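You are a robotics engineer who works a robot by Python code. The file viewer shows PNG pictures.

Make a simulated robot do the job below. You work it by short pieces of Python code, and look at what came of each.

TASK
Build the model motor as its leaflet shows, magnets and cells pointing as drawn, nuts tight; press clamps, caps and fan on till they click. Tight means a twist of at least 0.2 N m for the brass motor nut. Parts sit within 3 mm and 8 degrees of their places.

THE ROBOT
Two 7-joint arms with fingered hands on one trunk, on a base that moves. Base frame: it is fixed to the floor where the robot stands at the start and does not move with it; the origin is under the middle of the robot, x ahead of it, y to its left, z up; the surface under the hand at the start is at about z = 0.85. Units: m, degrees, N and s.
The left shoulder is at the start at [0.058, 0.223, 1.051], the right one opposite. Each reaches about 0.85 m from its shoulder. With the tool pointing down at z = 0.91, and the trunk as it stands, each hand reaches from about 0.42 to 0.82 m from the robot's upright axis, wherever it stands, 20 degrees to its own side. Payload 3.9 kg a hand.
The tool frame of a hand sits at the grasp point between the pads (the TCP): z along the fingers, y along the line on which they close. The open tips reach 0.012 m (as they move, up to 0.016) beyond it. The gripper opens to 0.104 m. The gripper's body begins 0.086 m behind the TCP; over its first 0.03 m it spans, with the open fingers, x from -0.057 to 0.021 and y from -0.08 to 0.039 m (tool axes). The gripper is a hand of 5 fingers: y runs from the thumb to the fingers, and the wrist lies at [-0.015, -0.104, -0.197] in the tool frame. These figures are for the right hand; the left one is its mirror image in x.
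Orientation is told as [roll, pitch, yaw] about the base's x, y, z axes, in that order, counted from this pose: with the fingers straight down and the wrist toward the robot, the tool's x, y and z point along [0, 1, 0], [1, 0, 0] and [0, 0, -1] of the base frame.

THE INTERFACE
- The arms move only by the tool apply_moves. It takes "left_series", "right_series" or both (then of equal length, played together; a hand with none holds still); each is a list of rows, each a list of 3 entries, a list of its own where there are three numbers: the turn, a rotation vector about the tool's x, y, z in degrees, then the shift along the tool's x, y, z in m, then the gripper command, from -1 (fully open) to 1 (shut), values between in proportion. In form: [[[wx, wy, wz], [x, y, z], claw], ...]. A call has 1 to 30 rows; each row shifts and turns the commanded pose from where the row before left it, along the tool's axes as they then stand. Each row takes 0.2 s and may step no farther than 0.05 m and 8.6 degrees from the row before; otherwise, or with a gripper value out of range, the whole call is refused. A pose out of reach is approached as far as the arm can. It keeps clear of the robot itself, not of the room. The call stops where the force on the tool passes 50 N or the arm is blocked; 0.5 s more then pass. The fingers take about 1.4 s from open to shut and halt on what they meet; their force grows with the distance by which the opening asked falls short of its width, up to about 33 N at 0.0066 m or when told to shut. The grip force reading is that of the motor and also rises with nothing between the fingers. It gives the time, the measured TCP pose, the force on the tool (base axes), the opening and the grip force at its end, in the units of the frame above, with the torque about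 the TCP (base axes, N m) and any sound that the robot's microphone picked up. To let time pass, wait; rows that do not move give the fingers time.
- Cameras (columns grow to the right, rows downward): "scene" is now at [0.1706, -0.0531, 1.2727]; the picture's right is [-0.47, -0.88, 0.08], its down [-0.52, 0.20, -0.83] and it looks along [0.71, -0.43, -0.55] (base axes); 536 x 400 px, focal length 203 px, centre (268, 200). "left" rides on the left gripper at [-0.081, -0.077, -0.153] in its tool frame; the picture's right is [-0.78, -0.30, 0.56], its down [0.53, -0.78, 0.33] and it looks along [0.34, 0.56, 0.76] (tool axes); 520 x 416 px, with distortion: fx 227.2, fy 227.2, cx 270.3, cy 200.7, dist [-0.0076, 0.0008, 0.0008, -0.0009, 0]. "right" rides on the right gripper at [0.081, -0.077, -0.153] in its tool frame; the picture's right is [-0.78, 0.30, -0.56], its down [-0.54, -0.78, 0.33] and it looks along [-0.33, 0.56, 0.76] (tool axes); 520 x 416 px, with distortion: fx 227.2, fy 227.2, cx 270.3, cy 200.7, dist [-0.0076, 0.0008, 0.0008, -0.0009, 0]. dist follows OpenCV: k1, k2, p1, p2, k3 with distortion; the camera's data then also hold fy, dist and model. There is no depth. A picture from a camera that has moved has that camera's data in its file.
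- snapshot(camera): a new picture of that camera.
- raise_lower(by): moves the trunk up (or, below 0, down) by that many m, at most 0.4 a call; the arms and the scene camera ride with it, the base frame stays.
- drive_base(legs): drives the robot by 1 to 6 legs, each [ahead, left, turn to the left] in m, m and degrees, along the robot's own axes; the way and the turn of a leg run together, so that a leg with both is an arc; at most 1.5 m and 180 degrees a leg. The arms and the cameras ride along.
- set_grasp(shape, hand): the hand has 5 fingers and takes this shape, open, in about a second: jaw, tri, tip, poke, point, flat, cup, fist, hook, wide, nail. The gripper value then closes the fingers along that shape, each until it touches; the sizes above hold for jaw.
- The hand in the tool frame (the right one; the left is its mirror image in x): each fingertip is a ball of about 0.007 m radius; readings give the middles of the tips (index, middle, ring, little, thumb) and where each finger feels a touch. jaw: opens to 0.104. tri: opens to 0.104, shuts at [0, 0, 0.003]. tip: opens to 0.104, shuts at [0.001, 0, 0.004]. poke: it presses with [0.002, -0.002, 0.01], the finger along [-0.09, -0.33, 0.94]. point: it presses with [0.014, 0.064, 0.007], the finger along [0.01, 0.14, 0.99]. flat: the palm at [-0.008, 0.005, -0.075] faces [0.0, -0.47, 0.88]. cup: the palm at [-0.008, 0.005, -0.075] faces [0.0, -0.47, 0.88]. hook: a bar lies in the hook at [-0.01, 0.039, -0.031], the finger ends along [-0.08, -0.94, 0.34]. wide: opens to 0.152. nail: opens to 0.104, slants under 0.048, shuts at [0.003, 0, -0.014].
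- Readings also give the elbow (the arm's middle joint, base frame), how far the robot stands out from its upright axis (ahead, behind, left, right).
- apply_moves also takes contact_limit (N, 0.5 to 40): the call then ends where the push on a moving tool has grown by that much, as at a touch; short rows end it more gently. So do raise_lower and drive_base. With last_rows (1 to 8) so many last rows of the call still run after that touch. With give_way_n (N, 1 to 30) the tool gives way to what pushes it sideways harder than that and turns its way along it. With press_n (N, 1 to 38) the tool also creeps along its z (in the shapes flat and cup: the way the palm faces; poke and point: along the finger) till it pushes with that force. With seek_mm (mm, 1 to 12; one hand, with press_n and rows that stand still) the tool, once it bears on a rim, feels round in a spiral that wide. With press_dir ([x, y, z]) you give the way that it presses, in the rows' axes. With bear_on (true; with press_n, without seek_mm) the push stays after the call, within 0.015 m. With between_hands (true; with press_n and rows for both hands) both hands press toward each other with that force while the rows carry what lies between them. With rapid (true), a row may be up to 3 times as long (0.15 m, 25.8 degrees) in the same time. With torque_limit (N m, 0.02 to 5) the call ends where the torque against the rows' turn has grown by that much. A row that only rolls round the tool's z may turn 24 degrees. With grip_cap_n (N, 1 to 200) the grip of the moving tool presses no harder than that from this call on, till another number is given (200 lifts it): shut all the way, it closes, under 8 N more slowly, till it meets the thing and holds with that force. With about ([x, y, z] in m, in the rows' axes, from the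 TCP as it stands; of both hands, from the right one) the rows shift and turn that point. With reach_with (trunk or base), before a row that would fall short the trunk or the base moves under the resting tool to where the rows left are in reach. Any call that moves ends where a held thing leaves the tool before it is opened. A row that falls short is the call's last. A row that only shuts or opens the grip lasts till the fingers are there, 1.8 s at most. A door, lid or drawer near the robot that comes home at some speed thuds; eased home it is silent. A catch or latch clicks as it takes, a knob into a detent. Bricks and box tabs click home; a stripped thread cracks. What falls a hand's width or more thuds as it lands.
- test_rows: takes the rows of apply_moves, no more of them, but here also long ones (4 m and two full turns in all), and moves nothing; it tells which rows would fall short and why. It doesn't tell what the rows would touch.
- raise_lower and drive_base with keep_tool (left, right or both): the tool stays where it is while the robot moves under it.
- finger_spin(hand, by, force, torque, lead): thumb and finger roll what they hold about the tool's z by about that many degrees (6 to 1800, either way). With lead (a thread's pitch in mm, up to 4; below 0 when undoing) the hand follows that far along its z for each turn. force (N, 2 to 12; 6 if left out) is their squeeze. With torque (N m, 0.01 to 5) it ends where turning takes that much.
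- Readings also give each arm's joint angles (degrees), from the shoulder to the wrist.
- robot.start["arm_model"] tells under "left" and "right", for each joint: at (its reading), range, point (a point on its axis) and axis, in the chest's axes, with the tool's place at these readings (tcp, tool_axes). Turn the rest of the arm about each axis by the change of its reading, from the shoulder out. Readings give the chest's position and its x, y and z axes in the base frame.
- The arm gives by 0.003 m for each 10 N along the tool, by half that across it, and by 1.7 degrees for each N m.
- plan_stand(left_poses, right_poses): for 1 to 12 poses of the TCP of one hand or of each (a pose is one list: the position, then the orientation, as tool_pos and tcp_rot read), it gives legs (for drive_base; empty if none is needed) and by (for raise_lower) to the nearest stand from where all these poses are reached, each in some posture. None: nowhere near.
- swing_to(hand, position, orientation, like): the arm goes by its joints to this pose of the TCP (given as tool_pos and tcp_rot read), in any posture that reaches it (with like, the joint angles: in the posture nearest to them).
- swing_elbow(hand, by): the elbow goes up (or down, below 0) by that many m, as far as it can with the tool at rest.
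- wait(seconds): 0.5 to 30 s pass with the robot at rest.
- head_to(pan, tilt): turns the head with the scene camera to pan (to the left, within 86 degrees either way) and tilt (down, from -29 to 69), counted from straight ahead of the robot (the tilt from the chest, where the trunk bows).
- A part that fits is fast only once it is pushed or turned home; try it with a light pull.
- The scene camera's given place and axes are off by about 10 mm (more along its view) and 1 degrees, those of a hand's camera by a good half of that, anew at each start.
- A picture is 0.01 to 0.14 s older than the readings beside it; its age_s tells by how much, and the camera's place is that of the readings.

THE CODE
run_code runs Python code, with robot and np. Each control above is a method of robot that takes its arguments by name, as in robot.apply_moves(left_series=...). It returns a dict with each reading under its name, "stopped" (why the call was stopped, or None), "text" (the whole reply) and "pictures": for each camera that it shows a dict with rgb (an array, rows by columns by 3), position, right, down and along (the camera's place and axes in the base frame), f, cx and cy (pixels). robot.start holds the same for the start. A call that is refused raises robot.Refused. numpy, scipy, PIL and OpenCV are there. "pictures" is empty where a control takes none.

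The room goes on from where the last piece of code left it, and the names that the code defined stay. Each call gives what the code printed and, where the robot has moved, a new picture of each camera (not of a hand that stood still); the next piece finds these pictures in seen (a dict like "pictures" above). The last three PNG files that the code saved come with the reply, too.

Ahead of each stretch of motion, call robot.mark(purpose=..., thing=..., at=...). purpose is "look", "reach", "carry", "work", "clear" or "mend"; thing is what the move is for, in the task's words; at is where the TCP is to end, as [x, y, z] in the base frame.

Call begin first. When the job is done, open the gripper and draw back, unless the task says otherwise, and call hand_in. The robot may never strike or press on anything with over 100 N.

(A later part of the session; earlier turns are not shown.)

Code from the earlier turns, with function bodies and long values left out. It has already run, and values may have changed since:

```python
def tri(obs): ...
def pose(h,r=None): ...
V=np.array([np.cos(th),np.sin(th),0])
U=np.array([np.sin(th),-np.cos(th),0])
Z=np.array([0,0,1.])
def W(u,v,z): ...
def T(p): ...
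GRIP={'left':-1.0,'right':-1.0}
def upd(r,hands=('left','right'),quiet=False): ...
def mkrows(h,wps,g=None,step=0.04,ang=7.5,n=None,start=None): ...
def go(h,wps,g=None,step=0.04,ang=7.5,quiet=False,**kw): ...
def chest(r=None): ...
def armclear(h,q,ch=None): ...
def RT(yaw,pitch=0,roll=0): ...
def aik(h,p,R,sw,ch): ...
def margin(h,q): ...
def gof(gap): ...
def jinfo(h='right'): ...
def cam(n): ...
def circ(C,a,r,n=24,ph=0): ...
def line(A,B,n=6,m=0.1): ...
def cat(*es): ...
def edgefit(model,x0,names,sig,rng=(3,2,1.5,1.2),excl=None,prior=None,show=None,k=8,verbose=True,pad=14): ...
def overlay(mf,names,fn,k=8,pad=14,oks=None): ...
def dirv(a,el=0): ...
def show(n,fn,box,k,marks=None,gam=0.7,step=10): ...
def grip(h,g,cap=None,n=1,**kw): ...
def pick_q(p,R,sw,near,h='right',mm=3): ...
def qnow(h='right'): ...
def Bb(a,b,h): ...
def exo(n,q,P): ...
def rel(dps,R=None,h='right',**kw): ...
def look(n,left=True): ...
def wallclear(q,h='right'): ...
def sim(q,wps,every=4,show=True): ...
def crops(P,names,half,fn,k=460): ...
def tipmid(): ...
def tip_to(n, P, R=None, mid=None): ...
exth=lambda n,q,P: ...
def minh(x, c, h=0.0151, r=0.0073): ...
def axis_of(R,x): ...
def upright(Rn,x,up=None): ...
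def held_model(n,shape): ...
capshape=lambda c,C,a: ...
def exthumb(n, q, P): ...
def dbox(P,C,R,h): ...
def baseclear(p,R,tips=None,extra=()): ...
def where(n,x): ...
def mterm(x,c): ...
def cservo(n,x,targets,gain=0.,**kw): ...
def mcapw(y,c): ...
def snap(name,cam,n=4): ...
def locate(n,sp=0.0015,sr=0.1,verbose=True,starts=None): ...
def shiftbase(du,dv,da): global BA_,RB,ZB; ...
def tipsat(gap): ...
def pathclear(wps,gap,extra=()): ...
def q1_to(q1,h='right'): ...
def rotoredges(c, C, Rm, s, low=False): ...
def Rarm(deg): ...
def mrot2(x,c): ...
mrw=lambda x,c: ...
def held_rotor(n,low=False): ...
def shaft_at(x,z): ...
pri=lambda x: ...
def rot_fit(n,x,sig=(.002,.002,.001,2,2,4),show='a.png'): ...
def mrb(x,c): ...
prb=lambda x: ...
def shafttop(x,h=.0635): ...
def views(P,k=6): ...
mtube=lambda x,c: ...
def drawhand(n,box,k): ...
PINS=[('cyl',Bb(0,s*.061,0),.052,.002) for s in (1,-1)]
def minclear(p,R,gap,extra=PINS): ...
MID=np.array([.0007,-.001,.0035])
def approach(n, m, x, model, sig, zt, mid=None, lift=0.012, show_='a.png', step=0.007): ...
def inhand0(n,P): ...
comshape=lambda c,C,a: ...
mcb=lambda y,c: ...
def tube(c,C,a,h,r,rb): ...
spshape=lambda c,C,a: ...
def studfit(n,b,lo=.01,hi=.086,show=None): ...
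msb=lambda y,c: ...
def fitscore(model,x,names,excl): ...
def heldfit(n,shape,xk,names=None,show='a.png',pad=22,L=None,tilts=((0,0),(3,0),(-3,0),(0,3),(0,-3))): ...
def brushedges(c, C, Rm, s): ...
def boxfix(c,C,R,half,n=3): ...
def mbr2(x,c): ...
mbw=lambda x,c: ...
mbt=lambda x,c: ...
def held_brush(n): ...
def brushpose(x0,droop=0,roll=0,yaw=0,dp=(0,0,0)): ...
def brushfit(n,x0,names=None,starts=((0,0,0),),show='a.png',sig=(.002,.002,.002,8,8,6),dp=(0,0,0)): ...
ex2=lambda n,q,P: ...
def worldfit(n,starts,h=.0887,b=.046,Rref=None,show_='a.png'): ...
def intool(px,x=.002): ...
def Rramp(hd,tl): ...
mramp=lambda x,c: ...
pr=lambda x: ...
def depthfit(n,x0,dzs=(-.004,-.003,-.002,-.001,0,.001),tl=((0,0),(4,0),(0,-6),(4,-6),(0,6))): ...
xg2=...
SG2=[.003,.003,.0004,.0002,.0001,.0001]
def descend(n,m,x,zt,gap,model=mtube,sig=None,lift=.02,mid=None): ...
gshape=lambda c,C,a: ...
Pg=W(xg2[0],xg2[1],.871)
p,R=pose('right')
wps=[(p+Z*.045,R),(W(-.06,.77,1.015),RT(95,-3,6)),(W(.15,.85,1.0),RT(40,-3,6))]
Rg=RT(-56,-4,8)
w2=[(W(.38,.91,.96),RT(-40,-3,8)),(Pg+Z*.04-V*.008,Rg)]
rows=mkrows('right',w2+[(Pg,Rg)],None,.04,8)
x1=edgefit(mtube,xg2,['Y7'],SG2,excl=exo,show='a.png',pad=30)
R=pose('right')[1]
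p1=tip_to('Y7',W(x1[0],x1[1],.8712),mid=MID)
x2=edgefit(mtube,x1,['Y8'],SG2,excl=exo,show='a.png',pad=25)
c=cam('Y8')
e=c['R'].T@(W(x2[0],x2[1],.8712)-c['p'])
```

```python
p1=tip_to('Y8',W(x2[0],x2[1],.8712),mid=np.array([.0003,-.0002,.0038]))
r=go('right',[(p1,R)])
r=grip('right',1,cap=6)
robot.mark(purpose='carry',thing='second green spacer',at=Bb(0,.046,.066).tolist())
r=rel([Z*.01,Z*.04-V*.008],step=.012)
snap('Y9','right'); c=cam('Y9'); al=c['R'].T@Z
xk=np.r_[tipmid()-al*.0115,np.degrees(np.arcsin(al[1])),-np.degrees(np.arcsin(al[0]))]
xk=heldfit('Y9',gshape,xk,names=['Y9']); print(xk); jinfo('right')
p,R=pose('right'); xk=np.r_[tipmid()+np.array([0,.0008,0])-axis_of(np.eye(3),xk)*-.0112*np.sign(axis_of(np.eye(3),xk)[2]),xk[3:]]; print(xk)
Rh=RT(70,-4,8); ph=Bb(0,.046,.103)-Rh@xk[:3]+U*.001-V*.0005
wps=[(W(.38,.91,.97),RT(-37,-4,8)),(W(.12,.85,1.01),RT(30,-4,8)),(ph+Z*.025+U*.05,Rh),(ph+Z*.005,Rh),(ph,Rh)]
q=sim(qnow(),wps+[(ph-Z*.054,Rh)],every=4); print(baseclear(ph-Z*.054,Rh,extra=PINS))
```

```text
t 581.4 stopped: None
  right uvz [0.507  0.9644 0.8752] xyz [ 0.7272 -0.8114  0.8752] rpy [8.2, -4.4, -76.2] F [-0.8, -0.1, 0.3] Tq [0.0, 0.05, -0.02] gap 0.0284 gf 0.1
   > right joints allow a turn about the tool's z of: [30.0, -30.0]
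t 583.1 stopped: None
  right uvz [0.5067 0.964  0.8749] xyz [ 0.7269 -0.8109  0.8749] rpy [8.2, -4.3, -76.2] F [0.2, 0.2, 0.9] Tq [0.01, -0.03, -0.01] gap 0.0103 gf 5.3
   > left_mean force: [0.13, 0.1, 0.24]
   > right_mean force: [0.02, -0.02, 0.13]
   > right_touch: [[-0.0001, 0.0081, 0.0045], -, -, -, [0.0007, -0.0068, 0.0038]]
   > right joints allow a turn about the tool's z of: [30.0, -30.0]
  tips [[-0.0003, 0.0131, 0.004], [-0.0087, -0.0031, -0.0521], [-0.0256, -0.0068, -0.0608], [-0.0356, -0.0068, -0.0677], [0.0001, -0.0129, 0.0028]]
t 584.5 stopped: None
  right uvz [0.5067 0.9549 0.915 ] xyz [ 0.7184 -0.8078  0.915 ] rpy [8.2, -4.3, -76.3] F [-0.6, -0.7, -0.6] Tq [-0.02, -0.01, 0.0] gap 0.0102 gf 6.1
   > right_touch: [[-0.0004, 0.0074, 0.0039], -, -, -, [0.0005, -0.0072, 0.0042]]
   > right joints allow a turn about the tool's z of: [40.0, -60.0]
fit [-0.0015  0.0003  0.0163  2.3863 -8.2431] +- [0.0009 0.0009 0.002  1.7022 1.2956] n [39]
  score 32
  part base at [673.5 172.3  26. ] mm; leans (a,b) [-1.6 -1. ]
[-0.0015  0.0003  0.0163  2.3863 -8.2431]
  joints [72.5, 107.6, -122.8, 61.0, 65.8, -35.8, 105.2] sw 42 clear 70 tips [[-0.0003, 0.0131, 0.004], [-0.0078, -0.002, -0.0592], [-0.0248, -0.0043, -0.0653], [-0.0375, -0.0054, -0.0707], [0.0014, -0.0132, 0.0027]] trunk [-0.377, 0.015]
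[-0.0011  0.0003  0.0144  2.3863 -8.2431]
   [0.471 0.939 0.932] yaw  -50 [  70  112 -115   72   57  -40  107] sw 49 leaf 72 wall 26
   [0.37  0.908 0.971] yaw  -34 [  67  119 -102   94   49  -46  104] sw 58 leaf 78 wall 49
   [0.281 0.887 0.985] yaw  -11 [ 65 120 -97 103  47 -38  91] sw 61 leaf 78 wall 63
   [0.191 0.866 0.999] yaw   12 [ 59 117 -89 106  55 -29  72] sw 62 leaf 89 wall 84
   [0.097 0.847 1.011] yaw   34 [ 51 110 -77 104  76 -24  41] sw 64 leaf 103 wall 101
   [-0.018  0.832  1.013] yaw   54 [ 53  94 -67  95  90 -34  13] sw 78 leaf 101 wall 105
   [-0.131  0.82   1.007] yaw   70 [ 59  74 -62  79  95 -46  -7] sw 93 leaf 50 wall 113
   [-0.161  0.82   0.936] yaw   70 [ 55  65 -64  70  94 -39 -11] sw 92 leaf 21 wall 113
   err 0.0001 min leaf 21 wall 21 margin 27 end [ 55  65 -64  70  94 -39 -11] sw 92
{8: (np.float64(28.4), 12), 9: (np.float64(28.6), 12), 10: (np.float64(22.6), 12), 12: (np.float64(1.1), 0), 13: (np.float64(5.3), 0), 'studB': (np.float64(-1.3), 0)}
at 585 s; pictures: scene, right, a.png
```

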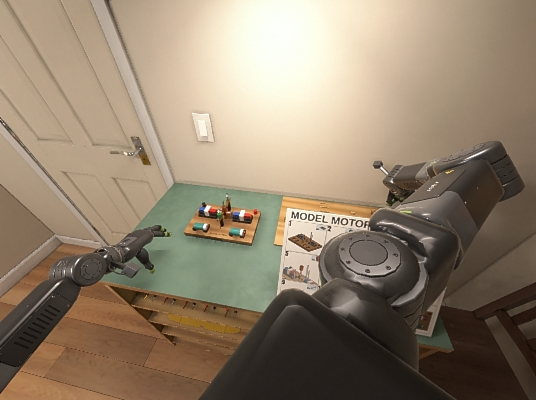

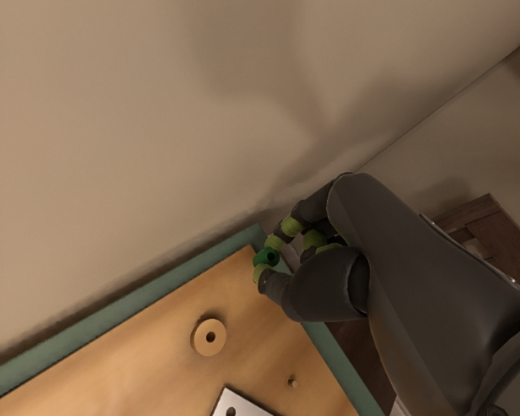

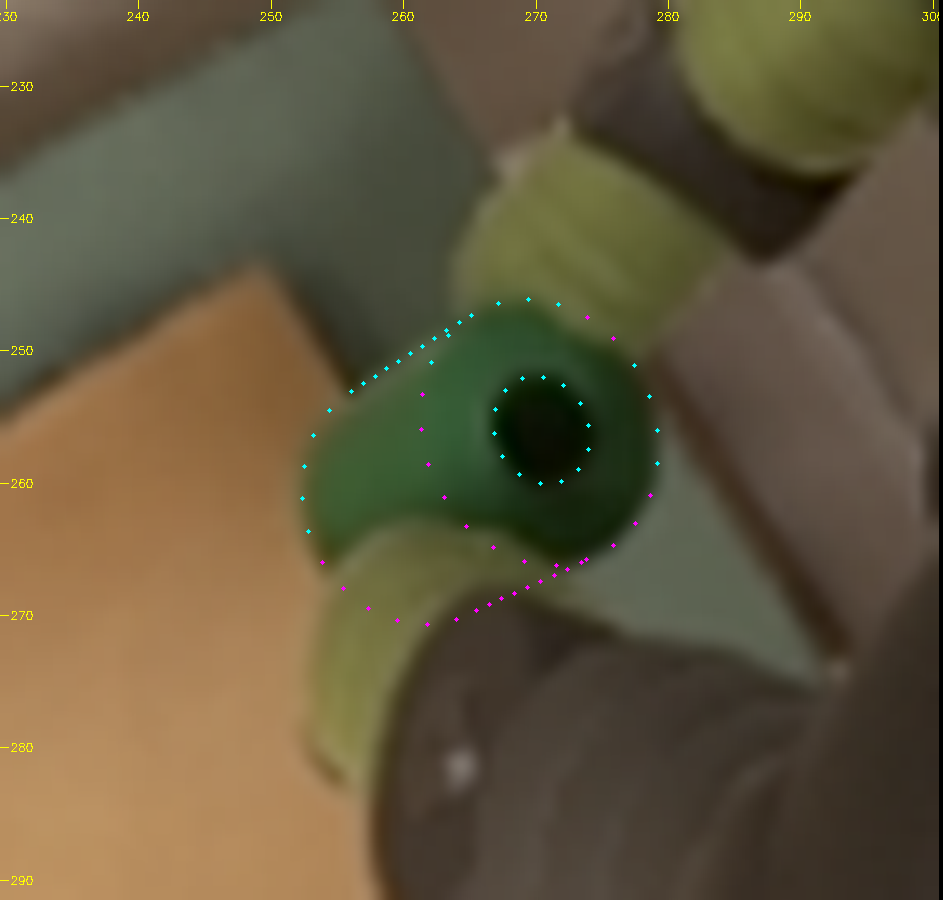

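```python
r=go('right',wps[:2],step=.04,ang=8)
r=q1_to(78)
q=sim(qnow(),wps[2:]+[(ph-Z*.054,Rh)],show=False)
r=go('right',wps[2:],step=.035,ang=7)
look('Y10'); xk=heldfit('Y10',gshape,xk); xs=studfit('Y10',.046,lo=.055)
```

```text
t 588.3 stopped: None
  right uvz [0.1198 0.8505 1.0091] xyz [ 0.7554 -0.4088  1.0091] rpy [8.2, -4.3, 9.6] F [-0.3, -0.1, -0.4] Tq [0.02, -0.01, 0.02] gap 0.0123 gf 5.5
   > right_touch: [[0.001, 0.0082, 0.0032], -, -, -, [0.0014, -0.0069, 0.0034]]
   > right joints allow a turn about the tool's z of: [150.0, 0.0]
  elbow by -0.057 [ 78. 113. -95. 106.  71. -34.  40.]
t 589.7 stopped: None
  right uvz [0.1199 0.8511 1.0094] xyz [ 0.7559 -0.409   1.0094] rpy [8.2, -4.3, 9.6] F [-0.1, -0.4, -0.7] Tq [-0.02, 0.0, 0.01] gap 0.0111 gf 6.4
   > right_touch: [[0.001, 0.0077, 0.005], -, -, -, [0.002, -0.0071, 0.0041]]
  joints [77.2, 112.9, -94.0, 105.7, 71.4, -34.1, 39.9] sw 76 clear 86 tips [[0.0015, 0.012, 0.0038], [-0.0078, -0.002, -0.0592], [-0.0248, -0.0043, -0.0653], [-0.0375, -0.0054, -0.0707], [0.0006, -0.0132, 0.0031]] trunk [-0.377, 0.015]
   err 0.0001 min leaf 49 wall 102 margin 36 end [ 72  67 -90  71 106 -32 -12] sw 80
t 592.2 stopped: None
  right uvz [-0.1613  0.8202  0.9869] xyz [ 0.825  -0.1347  0.9869] rpy [7.7, -3.6, 49.4] F [0.0, 0.3, 0.0] Tq [0.0, -0.03, 0.02] gap 0.0102 gf 6.0
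   > right_touch: [[0.0001, 0.0079, 0.0035], -, -, -, [0.0021, -0.0078, 0.0024]]
   > right joints allow a turn about the tool's z of: [140.0, -60.0]
  locate Y10 rot [0.03 0.02 0.2 ] shift mm [-1.19 -0.08 -1.45] n 237 score 155 med|r| 0.26
  locate Y10l rot [-0.08  0.05  0.1 ] shift mm [-0.42  1.04 -0.79] n 249 score 170 med|r| 0.24
fit [-0.0007 -0.001   0.0151  4.2892 -8.0242] +- [0.0003 0.0004 0.0002 1.4351 1.1216] n [43, 44]
  score 62
  part base at [ 1.  45.1 97.6] mm; leans (a,b) [-0.7 -0. ]
  stud [ 0.32 46.09  2.8 ]
at 592 s; pictures: scene, right, a.png
```

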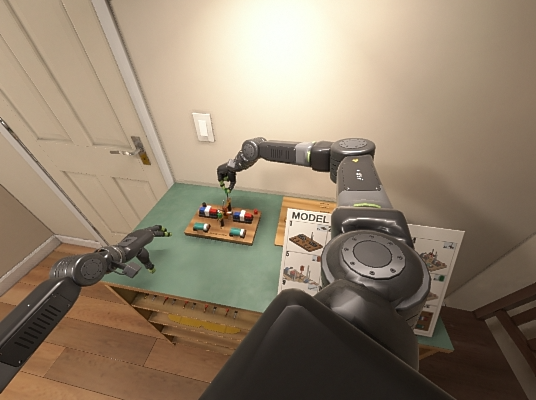

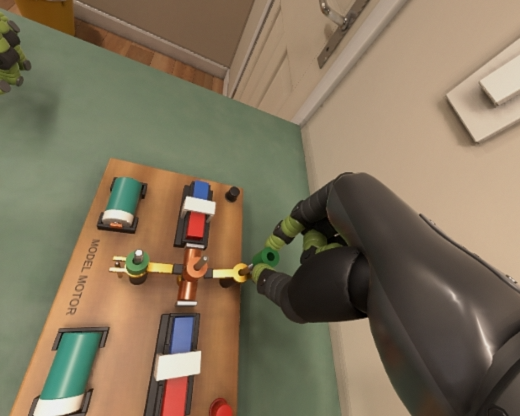

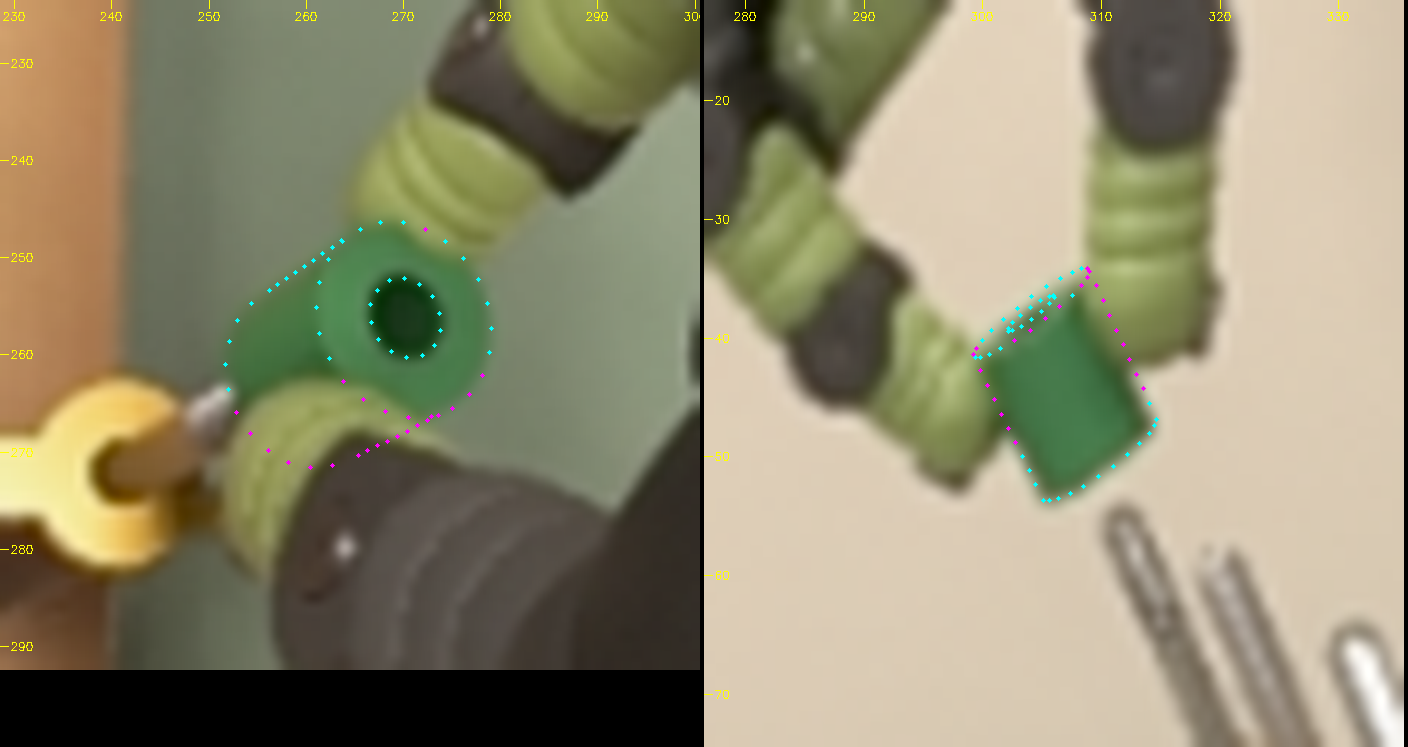

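```python
r=cservo('Y10',xk,[Bb(0.0001,.046,.093)],gain=.5,step=.003)
look('Y11'); xk=heldfit('Y11',gshape,xk,tilts=((0,0),)); xs=studfit('Y11',.046,lo=.055)
```

```text
t 594.3 stopped: None
  right uvz [-0.1611  0.8206  0.9818] xyz [ 0.8253 -0.135   0.9818] rpy [8.0, -4.0, 49.3] F [0.0, 0.7, 0.3] Tq [0.0, 0.01, 0.0] gap 0.01 gf 5.8
   > right_touch: [[0.0008, 0.0077, 0.0039], -, -, -, [0.0017, -0.0064, 0.0041]]
   > right joints allow a turn about the tool's z of: [140.0, -50.0]
  locate Y11 rot [0.04 0.01 0.21] shift mm [-1.68  0.92 -0.08] n 223 score 148 med|r| 0.26
  locate Y11l rot [-0.06  0.04  0.09] shift mm [-0.02  1.03 -0.68] n 250 score 172 med|r| 0.22
fit [-0.0011 -0.0009  0.0154  3.903  -8.6252] +- [0.0003 0.0004 0.0002 1.3921 1.0773] n [44, 43]
  score 60
  part base at [ 0.6 46.9 93.6] mm; leans (a,b) [-0.1 -0.6]
  stud [ 0.34 46.24  2.83]
at 594 s; pictures: scene, right, a.png
```

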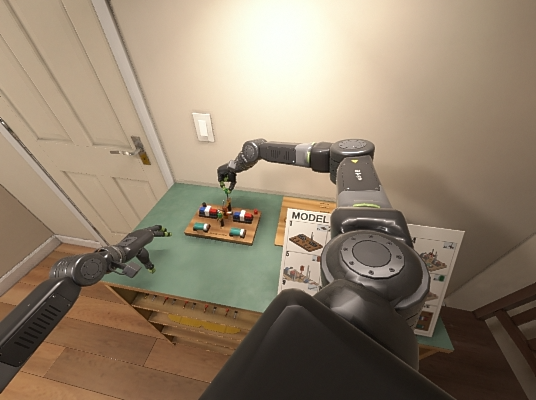

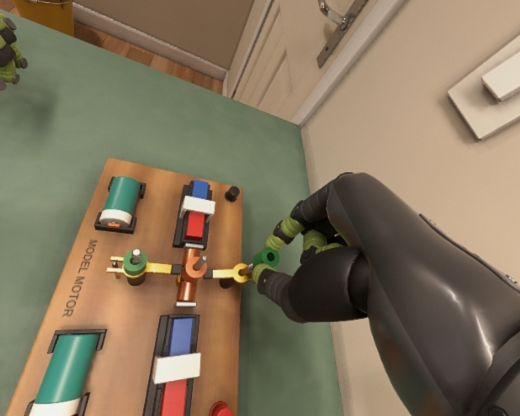

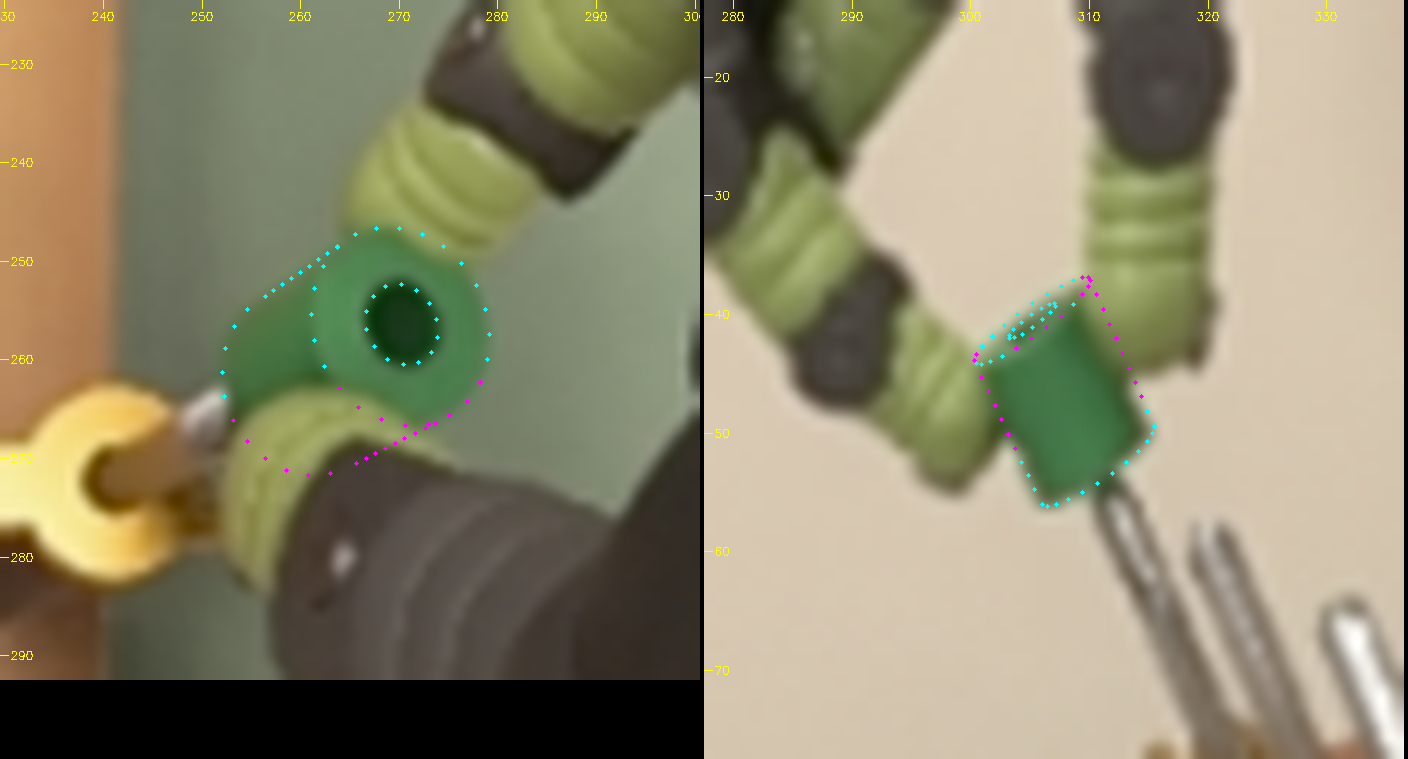

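```python
r=cservo('Y11',xk,[Bb(.0002,.0462,.0915),Bb(.0002,.0462,.083)],step=.002,contact_limit=2.5)
if not r['stopped']:
    r=rel([-Z*.034],step=.005,contact_limit=3)
look('Y12'); xk=heldfit('Y12',gshape,xk,tilts=((0,0),))
```

```text
t 596.0 stopped: None
  right uvz [-0.1638  0.8192  0.973 ] xyz [ 0.8249 -0.132   0.973 ] rpy [8.0, -4.0, 49.3] F [0.6, 0.0, 0.1] Tq [0.0, -0.01, 0.01] gap 0.0107 gf 5.7
   > right_touch: [[0.0011, 0.0081, 0.0041], -, -, -, [0.0004, -0.0085, 0.0029]]
   > right joints allow a turn about the tool's z of: [140.0, -60.0]
t 598.5 stopped: stopped in row 9 (right hand): the force on the tool changed by as much as was asked; the commanded pose now lies on the row's line, as far along as the tool got
  right uvz [-0.1632  0.8203  0.9406] xyz [ 0.8257 -0.133   0.9406] rpy [8.0, -4.0, 49.3] F [1.1, -1.1, -0.2] Tq [-0.03, 0.0, 0.02] gap 0.0081 gf 5.9
   > right_touch: [[-0.0001, 0.008, 0.004], -, -, -, [0.002, -0.0068, 0.0044]]
   > right joints allow a turn about the tool's z of: [0.0, -50.0]
   > stopped in row 9 (right hand): the force on the tool changed by as much as was asked; the commanded pose now lies on the row's line, as far along as the tool got
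  locate Y12 rot [0.04 0.   0.18] shift mm [-0.74 -0.38 -1.61] n 189 score 127 med|r| 0.27
  locate Y12l rot [-0.04  0.03  0.08] shift mm [-0.46  1.19  0.04] n 239 score 163 med|r| 0.24
fit [-0.0015 -0.001   0.0155  3.2681 -9.1018] +- [0.0003 0.0005 0.0003 1.8846 1.1658] n [32, 36]
  score 37
  part base at [-0.3 45.6 50.7] mm; leans (a,b) [ 0.3 -1.3]
at 599 s; pictures: scene, right, a.png
```

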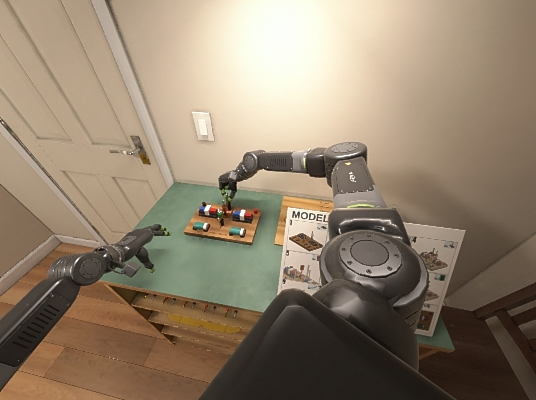

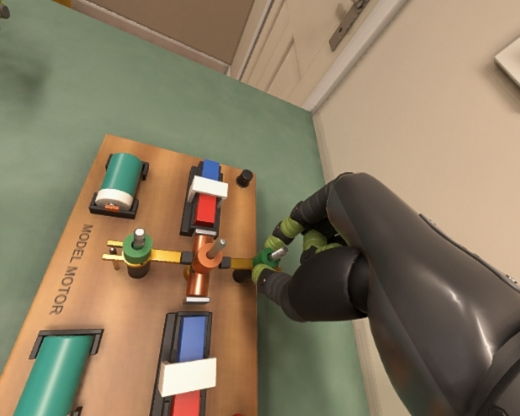

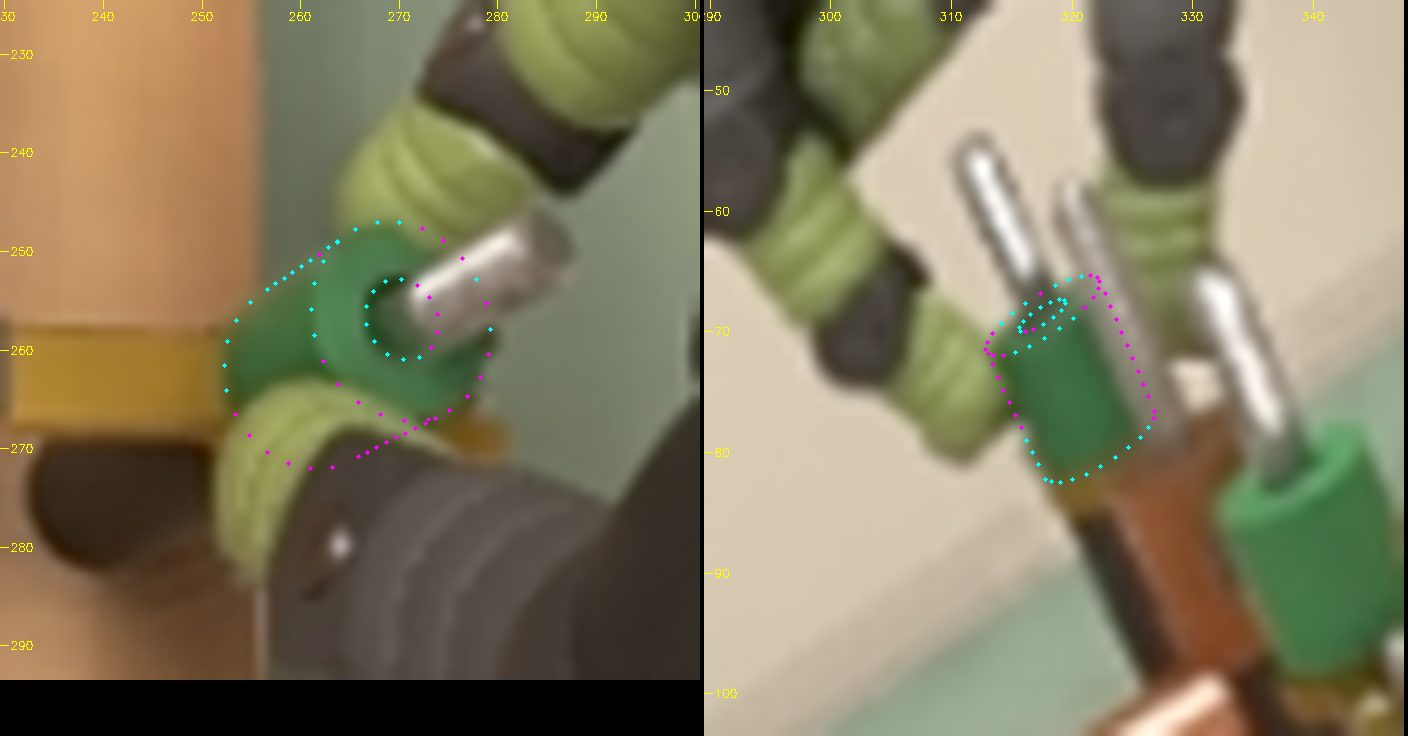

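```python
Pb=W(.4605,.8367,.862); vs=views(Pb,9); print(vs); crops(Pb,vs[:6],.065,'a.png')
```

```text
['B3', 'B2', 'B1', 'G10', 'G9', 'G8', 'A3', 'R2', 'R3']
at 599 s; pictures: a.png
```

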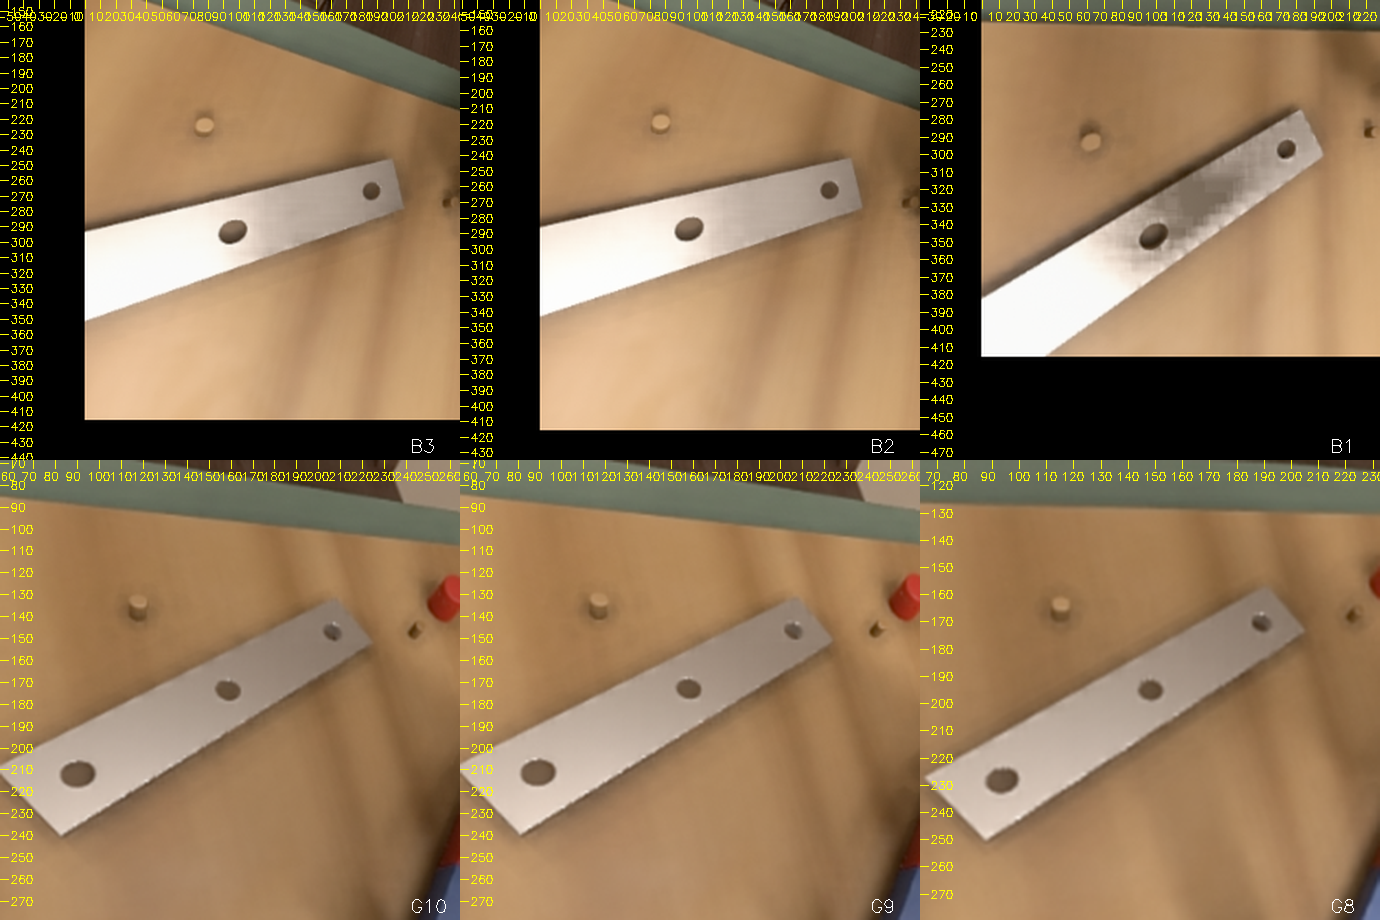

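```python
def bridgeedges(c,C,Rm,s,sides=True):
    # C: middle of the underside; Rm columns: along, across, up
    L,w,t,r1,r0,hb=s; a,b,z=Rm.T; f=lambda x,y,h:C+a*x+b*y+z*h; o=c['position']; es=[]; top=(o-C-z*t)@z>0
    def seg(A,B_,n,v=True): P,Tn=line(A,B_,n); return (P,Tn,np.full(n,bool(v)))
    for sg in (1,-1):
        fs=(o-f(0,sg*w,0))@b*sg>0; fe=(o-f(sg*L,0,0))@a*sg>0
        es.append(seg(f(-L+.002,sg*w,t),f(L-.002,sg*w,t),24,top or fs)); es.append(seg(f(sg*L,-w+.002,t),f(sg*L,w-.002,t),6,top or fe))
        es.append(seg(f(-L+.002,sg*w,0),f(L-.002,sg*w,0),24,sides and (fs or not top))); es.append(seg(f(sg*L,-w+.002,0),f(sg*L,w-.002,0),6,sides and (fe or not top)))
    for x,r in ((-hb,r1),(0,r0),(hb,r1)):
        P,Tn=circ(f(x,0,t),z,r,14); es.append((P,Tn,np.full(len(P),(o-f(x,0,t))@z>.01)))
    return cat(*es)
mbr=lambda x,c: bridgeedges(c,W(x[0],x[1],x[3]-.005),Rarm(x[2]),(x[4],x[5],.005,x[6],x[7],.046),sides=False)
names=['B3','B1','G10','G8','A3','R2','R3']
xbr=edgefit(mbr,[.4605,.8367,116.5,.865,.056,.010,.0035,.0035],names,[.003,.003,3,.003,.002,.002,.0005,.0005],excl=exo,rng=(4,3,2,1.5,1.2))
overlay(lambda c:mbr(xbr,c),['G10'],'a.png',8,10); overlay(lambda c:mbr(xbr,c),['R2'],'b.png',8,10); show('Y9','c.png',(195,375,300,416),10)
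```

```text
fit [  0.4606   0.8369 116.2603   0.8641   0.0583   0.0111   0.0034   0.0035] +- [0.0001 0.0001 0.0883 0.0002 0.0001 0.     0.0001 0.0001] n [68, 37, 79, 102, 63, 73, 73]
at 599 s; pictures: a.png, b.png, c.png
```

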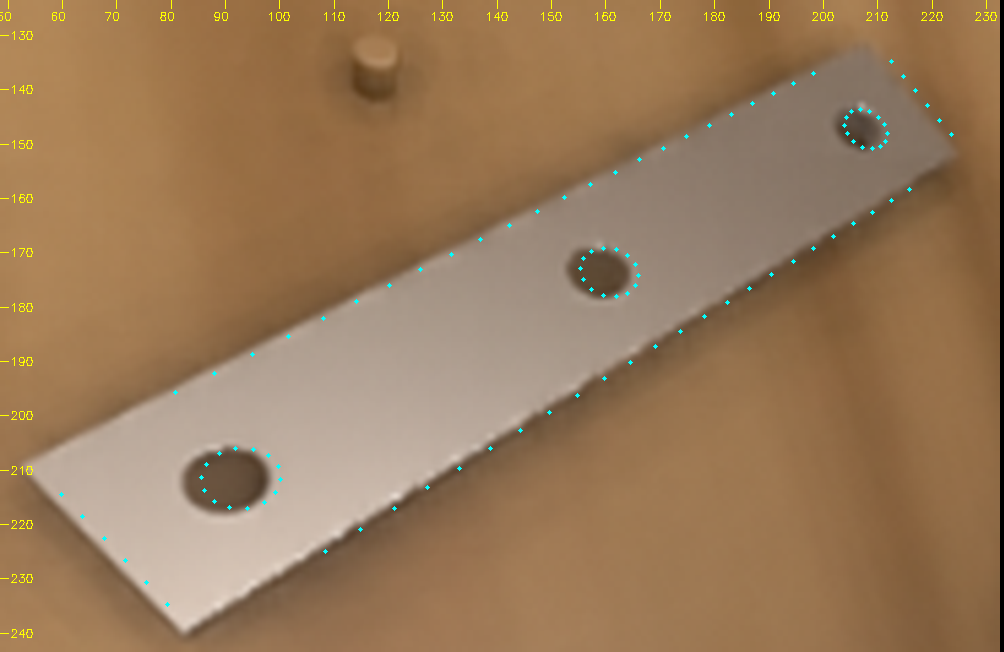

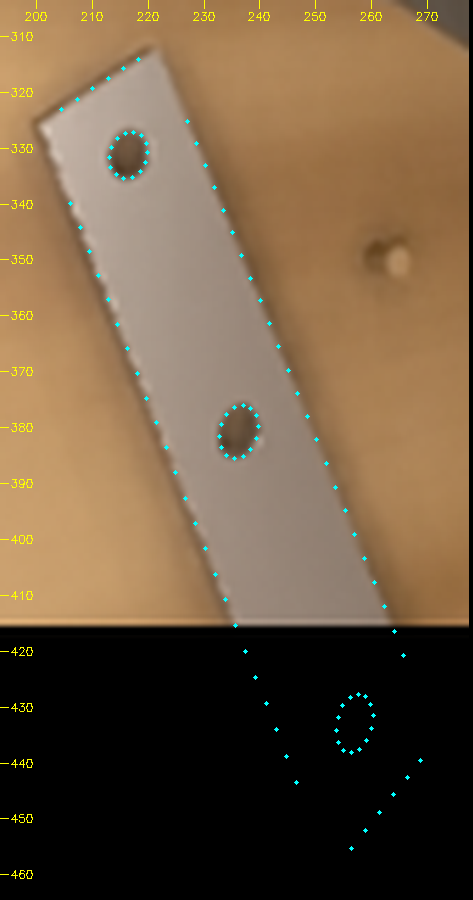

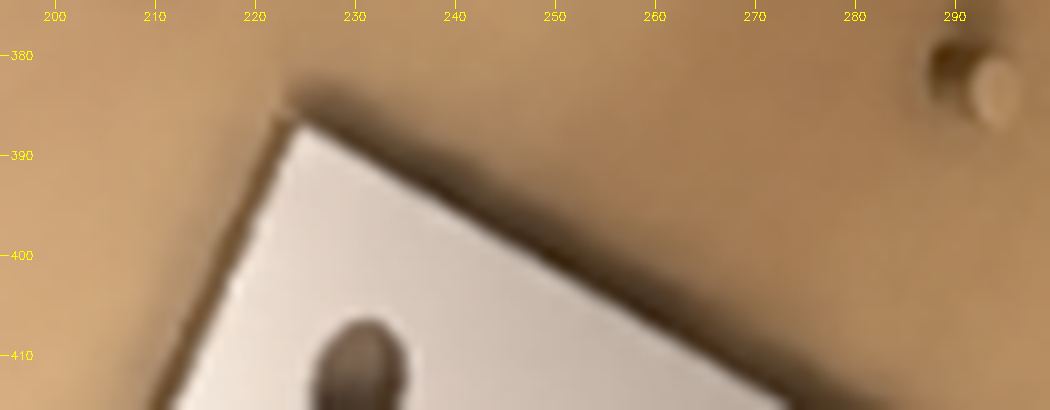

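```python
jinfo('right')
for yw in (-63.7,116.3):
    Rq=RT(yw,-.5,1); Pq=W(xbr[0],xbr[1],.858)+Rq[:,0]*.006-Rq@np.array([.0034,-.001,-.0074]); o=[]
    for sw in (20,30,40,50,60,70):
        for q in aik('right',Pq,Rq,sw,chest()):
            if margin('right',q)>0 and q[5]<0 and q[0]>0: o.append('%d:%s L%.0f W%.0f'%(sw,q.round().astype(int).tolist(),1000*armclear('right',q),1000*wallclear(q)))
    print(yw,' | '.join(o))
```

```text
joints [73.6, 67.8, -91.6, 71.9, 104.7, -31.8, -10.6] sw 79 clear 55 tips [[0.0016, 0.0114, 0.0033], [-0.0078, -0.002, -0.0592], [-0.0248, -0.0043, -0.0653], [-0.0375, -0.0054, -0.0707], [0.0015, -0.0129, 0.0027]] trunk [-0.376, 0.015]
-63.7 20:[32, 104, -104, 83, 64, -38, 138] L49 W108 | 30:[55, 107, -118, 83, 60, -44, 133] L39 W108 | 40:[72, 110, -127, 83, 56, -50, 128] L27 W108 | 50:[85, 114, -132, 83, 52, -55, 123] L13 W108 | 60:[96, 118, -133, 83, 48, -60, 118] L-2 W108 | 70:[105, 123, -133, 83, 43, -65, 112] L-17 W108
116.3
at 599 s; pictures: none, as the robot has not moved
```

```python
NMb=np.array([.0034,-.001,-.0074]); Rg=RT(-63.7,-.5,1); Pb=W(xbr[0],xbr[1],.858); pB=Pb+dirv(116.3)*.006-Rg@NMb
p,R=pose('right'); w1=[(p+Z*.045,R),(W(-.08,.83,1.015),RT(62,-3,6)),(W(.15,.86,1.0),RT(15,-2,4))]
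q=sim(qnow(),w1,show=False)
w2=[(W(.36,.87,.955),RT(-45,-1,2)),(pB+Z*.045,Rg)]
for q1 in (35,45,55):
    best=min([qq for qq in (pick_q(*w1[-1],sw,q,'right',0) for sw in range(30,90,1)) if qq is not None],key=lambda qq:abs(qq[0]-q1)); print(best.round())
    q2=sim(best,w2+[(pB,Rg)],show=False)
    q3=sim(q2,[(pB+Z*.045,Rg),(W(.36,.87,.96),RT(-45,-1,2)),(W(.15,.84,1.01),RT(20,-1,1))],show=False)
```

```text
err 0.0001 min leaf 60 wall 90 margin 35 end [ 81 112 -97 107  56 -46  61] sw 77
[ 35. 115. -70. 107.  55. -30.  79.]
   err 0.0001 min leaf 47 wall 83 margin 30 end [  40  105 -110   83   62  -40  136] sw 23
   err 0.0002 min leaf 50 wall 88 margin 28 end [ 34 117 -68 111  57 -30  74] sw 53
[ 44. 113. -75. 107.  56. -33.  74.]
   err 0.0002 min leaf 43 wall 83 margin 30 end [  49  106 -115   83   61  -42  134] sw 27
   err 0.0002 min leaf 46 wall 88 margin 28 end [ 43 116 -73 111  58 -34  69] sw 58
[ 54. 113. -81. 107.  56. -37.  70.]
   err 0.0000 min leaf 37 wall 83 margin 26 end [  59  107 -121   83   59  -45  132] sw 32
   err 0.0002 min leaf 41 wall 88 margin 29 end [ 52 115 -78 111  59 -38  65] sw 64
at 599 s; pictures: none, as the robot has not moved
```

```python
Pp=tri([(cam('G10'),117.5,133),(cam('R2'),265,350.5),(cam('B3'),78,224)]); print(Pp if not isinstance(Pp,tuple) else Pp)
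Pp=Pp[0] if isinstance(Pp,tuple) else Pp
print(T(Pp).round(4),'in tool',(1e3*Rg.T@(Pp-pB)).round(1))
```

```text
(array([ 0.6307, -0.7598,  0.8639]), [[2.1, 0.2], [-0.3, -0.3], [-1.7, -1.3]])
[0.4923 0.856  0.8639] in tool [  0.5  35.9 -13.1]
at 599 s; pictures: none, as the robot has not moved
```

```python
Rg=RT(-63.7+5,-1.5,1); pB=Pb+dirv(116.3)*.008-Rg@NMb; print((1e3*Rg.T@(Pp-pB)).round(1))
robot.mark(purpose='clear',thing='second green spacer',at=(p+Z*.045).tolist())
r=grip('right',gof(.027))
r=go('right',w1[:1],step=.015)
robot.mark(purpose='reach',thing='bridge',at=pB.tolist())
r=go('right',w1[1:],step=.04,ang=8)
r=q1_to(46)
w2=[(W(.36,.87,.955),RT(-42,-1,2)),(pB+Z*.04,Rg)]
q=sim(qnow(),w2+[(pB,Rg)],show=False)
r=go('right',w2,step=.04,ang=8)
r=upd(robot.set_grasp(shape='nail',hand='right'),('right',)); GRIP['right']=-1; jinfo('right')
snap('Z1','right')
SGB=[.004,.004,2,.0004,.0004,.0003,.0002,.0002]
x1=edgefit(mbr,xbr,['Z1'],SGB,excl=exo,show='a.png',pad=20,rng=(4,3,2,1.5,1.2))
```

```text
[ -4.7  35.4 -12.5]
t 600.3 stopped: None
  right uvz [-0.1635  0.8199  0.9405] xyz [ 0.8255 -0.1326  0.9405] rpy [8.0, -4.0, 49.3] F [0.0, 1.5, 0.3] Tq [-0.01, -0.02, 0.0] gap 0.0241 gf 0.0
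   > left_mean force: [0.07, 0.02, -0.08]
   > right_mean force: [0.19, -0.31, 0.27]
   > right joints allow a turn about the tool's z of: [0.0, -50.0]
  tips [[0.0005, 0.0207, 0.0046], [-0.009, -0.0043, -0.05], [-0.0251, -0.0064, -0.0558], [-0.0376, -0.0076, -0.0622], [0.0016, -0.0214, 0.0031]]
t 601.8 stopped: None
  right uvz [-0.1629  0.821   0.9856] xyz [ 0.8263 -0.1335  0.9856] rpy [8.0, -4.0, 49.3] F [0.6, 0.5, 0.0] Tq [-0.02, 0.04, -0.03] gap 0.0241 gf 0.0
   > right joints allow a turn about the tool's z of: [140.0, -60.0]
t 605.0 stopped: None
  right uvz [0.1506 0.8594 1.0007] xyz [ 0.753  -0.4407  1.0007] rpy [3.9, -2.0, -5.0] F [-0.7, -0.6, -0.1] Tq [-0.03, 0.02, 0.05] gap 0.0241 gf 0.1
   > right joints allow a turn about the tool's z of: [140.0, -20.0]
  elbow by 0.066 [ 46. 114. -75. 108.  57. -34.  73.]
t 606.4 stopped: None
  right uvz [0.1503 0.8595 1.0009] xyz [ 0.7532 -0.4405  1.0009] rpy [3.9, -2.0, -5.0] F [-0.5, 0.1, 0.0] Tq [0.01, 0.01, -0.01] gap 0.0241 gf 0.2
  joints [49.9, 113.1, -78.0, 107.8, 56.2, -35.5, 71.9] sw 62 clear 97 tips [[0.0005, 0.0207, 0.0046], [-0.009, -0.0036, -0.0476], [-0.0251, -0.0064, -0.0558], [-0.0376, -0.0076, -0.0622], [0.0016, -0.0214, 0.0031]] trunk [-0.376, 0.015]
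   err 0.0000 min leaf 35 wall 83 margin 28 end [  55  107 -119   85   55  -42  133] sw 30
t 609.3 stopped: None
  right uvz [0.4596 0.8401 0.8891] xyz [ 0.6272 -0.7236  0.8891] rpy [1.3, -1.4, -79.6] F [0.1, 0.2, 0.4] Tq [0.02, -0.02, -0.03] gap 0.0241 gf 0.0
   > right joints allow a turn about the tool's z of: [100.0, -140.0]
t 610.2 stopped: None
  right uvz [0.4592 0.8402 0.8892] xyz [ 0.6274 -0.7233  0.8892] rpy [1.3, -1.5, -79.5] F [0.9, -0.8, -1.3] Tq [0.01, 0.04, 0.03] gap 0.0952 gf 0.0
  joints [51.8, 113.4, -111.2, 89.9, 56.2, -45.9, 129.1] sw 35 clear 45 tips [[0.0002, 0.0546, 0.0042], [-0.009, -0.0036, -0.0476], [-0.0251, -0.0064, -0.0558], [-0.0376, -0.0076, -0.0622], [0.0001, -0.059, 0.0018]] trunk [-0.376, 0.015]
fit [  0.461    0.8367 116.2298   0.8643   0.058    0.0112   0.0035   0.0033] +- [0.0004 0.0002 0.1936 0.0007 0.0003 0.0001 0.0002 0.0002] n [76]
at 611 s; pictures: scene, right, a.png
```

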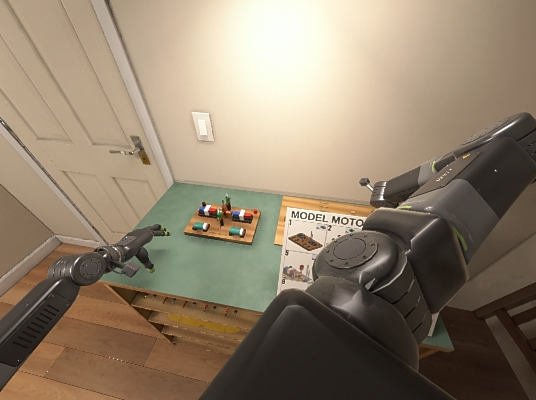

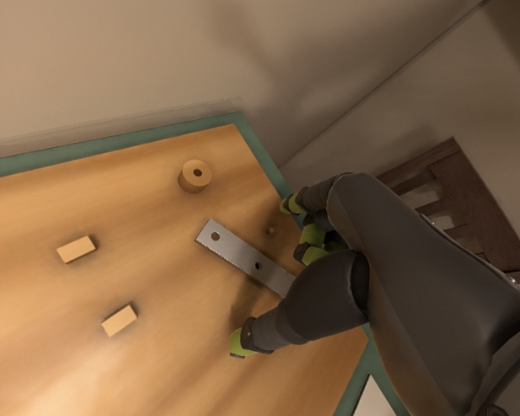

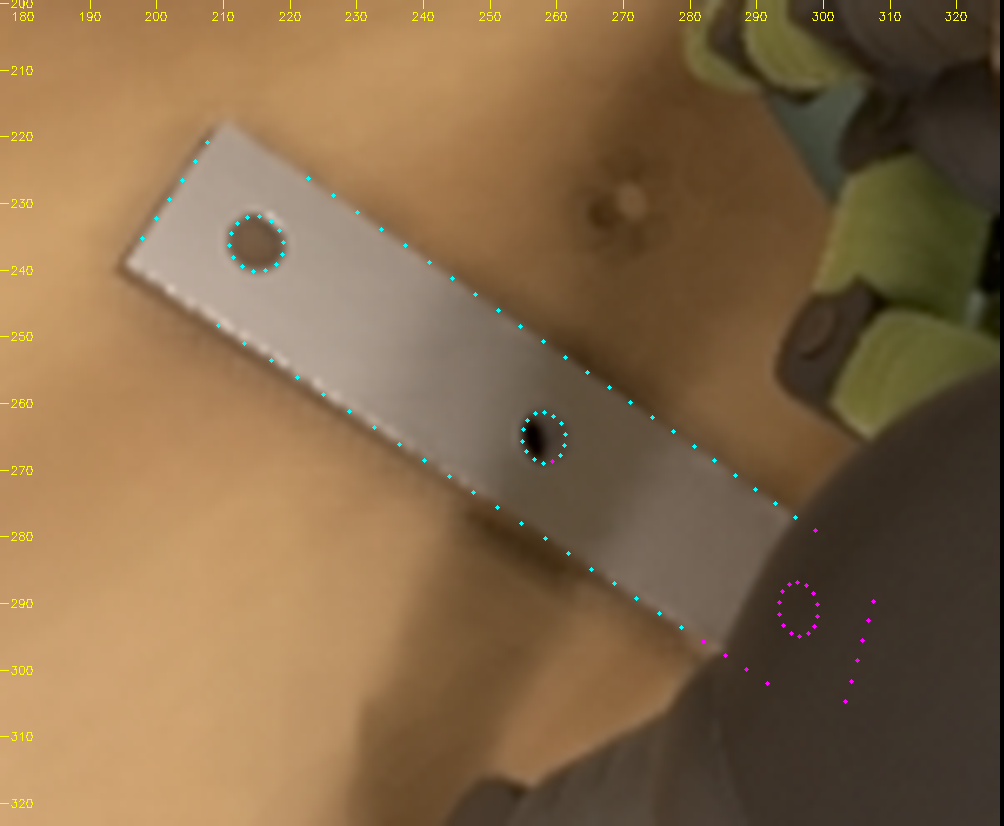

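```python
Pb=W(x1[0],x1[1],.858)+dirv(x1[2])*.008; R=pose('right')[1]; p1=tip_to('Z1',Pb,mid=NMb)
r=go('right',[(p1+Z*.025,R),(p1+Z*.008,R)],g=gof(.029),step=.004)
snap('Z2','right'); c=cam('Z2')
x2=edgefit(mbr,x1,['Z2'],SGB,excl=exthumb,show='a.png',pad=20)
Pb=W(x2[0],x2[1],.858)+dirv(x2[2])*.008
print('pinch pt in tool',(1e3*c['R'].T@(Pb-c['p'])).round(1),(c['R'].T@dirv(x2[2])).round(3),r['right_fingertips'])
```

```text
t 615.2 stopped: None
  right uvz [0.4608 0.8417 0.8588] xyz [ 0.6283 -0.7253  0.8588] rpy [1.3, -1.4, -79.5] F [-0.1, -1.3, -0.2] Tq [0.0, 0.02, 0.05] gap 0.0283 gf 0.1
   > right joints allow a turn about the tool's z of: [90.0, -140.0]
fit [  0.4609   0.8371 116.4112   0.8644   0.0579   0.0112   0.0035   0.0033] +- [0.0004 0.0002 0.2826 0.0006 0.0002 0.0001 0.0001 0.0002] n [59]
pinch pt in tool [ 4.  -1.7  0.8] [0.997 0.078 0.025] [[0.0009, 0.022, -0.013], [-0.009, -0.0036, -0.0476], [-0.0251, -0.0068, -0.0552], [-0.0364, -0.0074, -0.0623], [0.0021, -0.0227, -0.0144]]
at 615 s; pictures: scene, right, a.png
```

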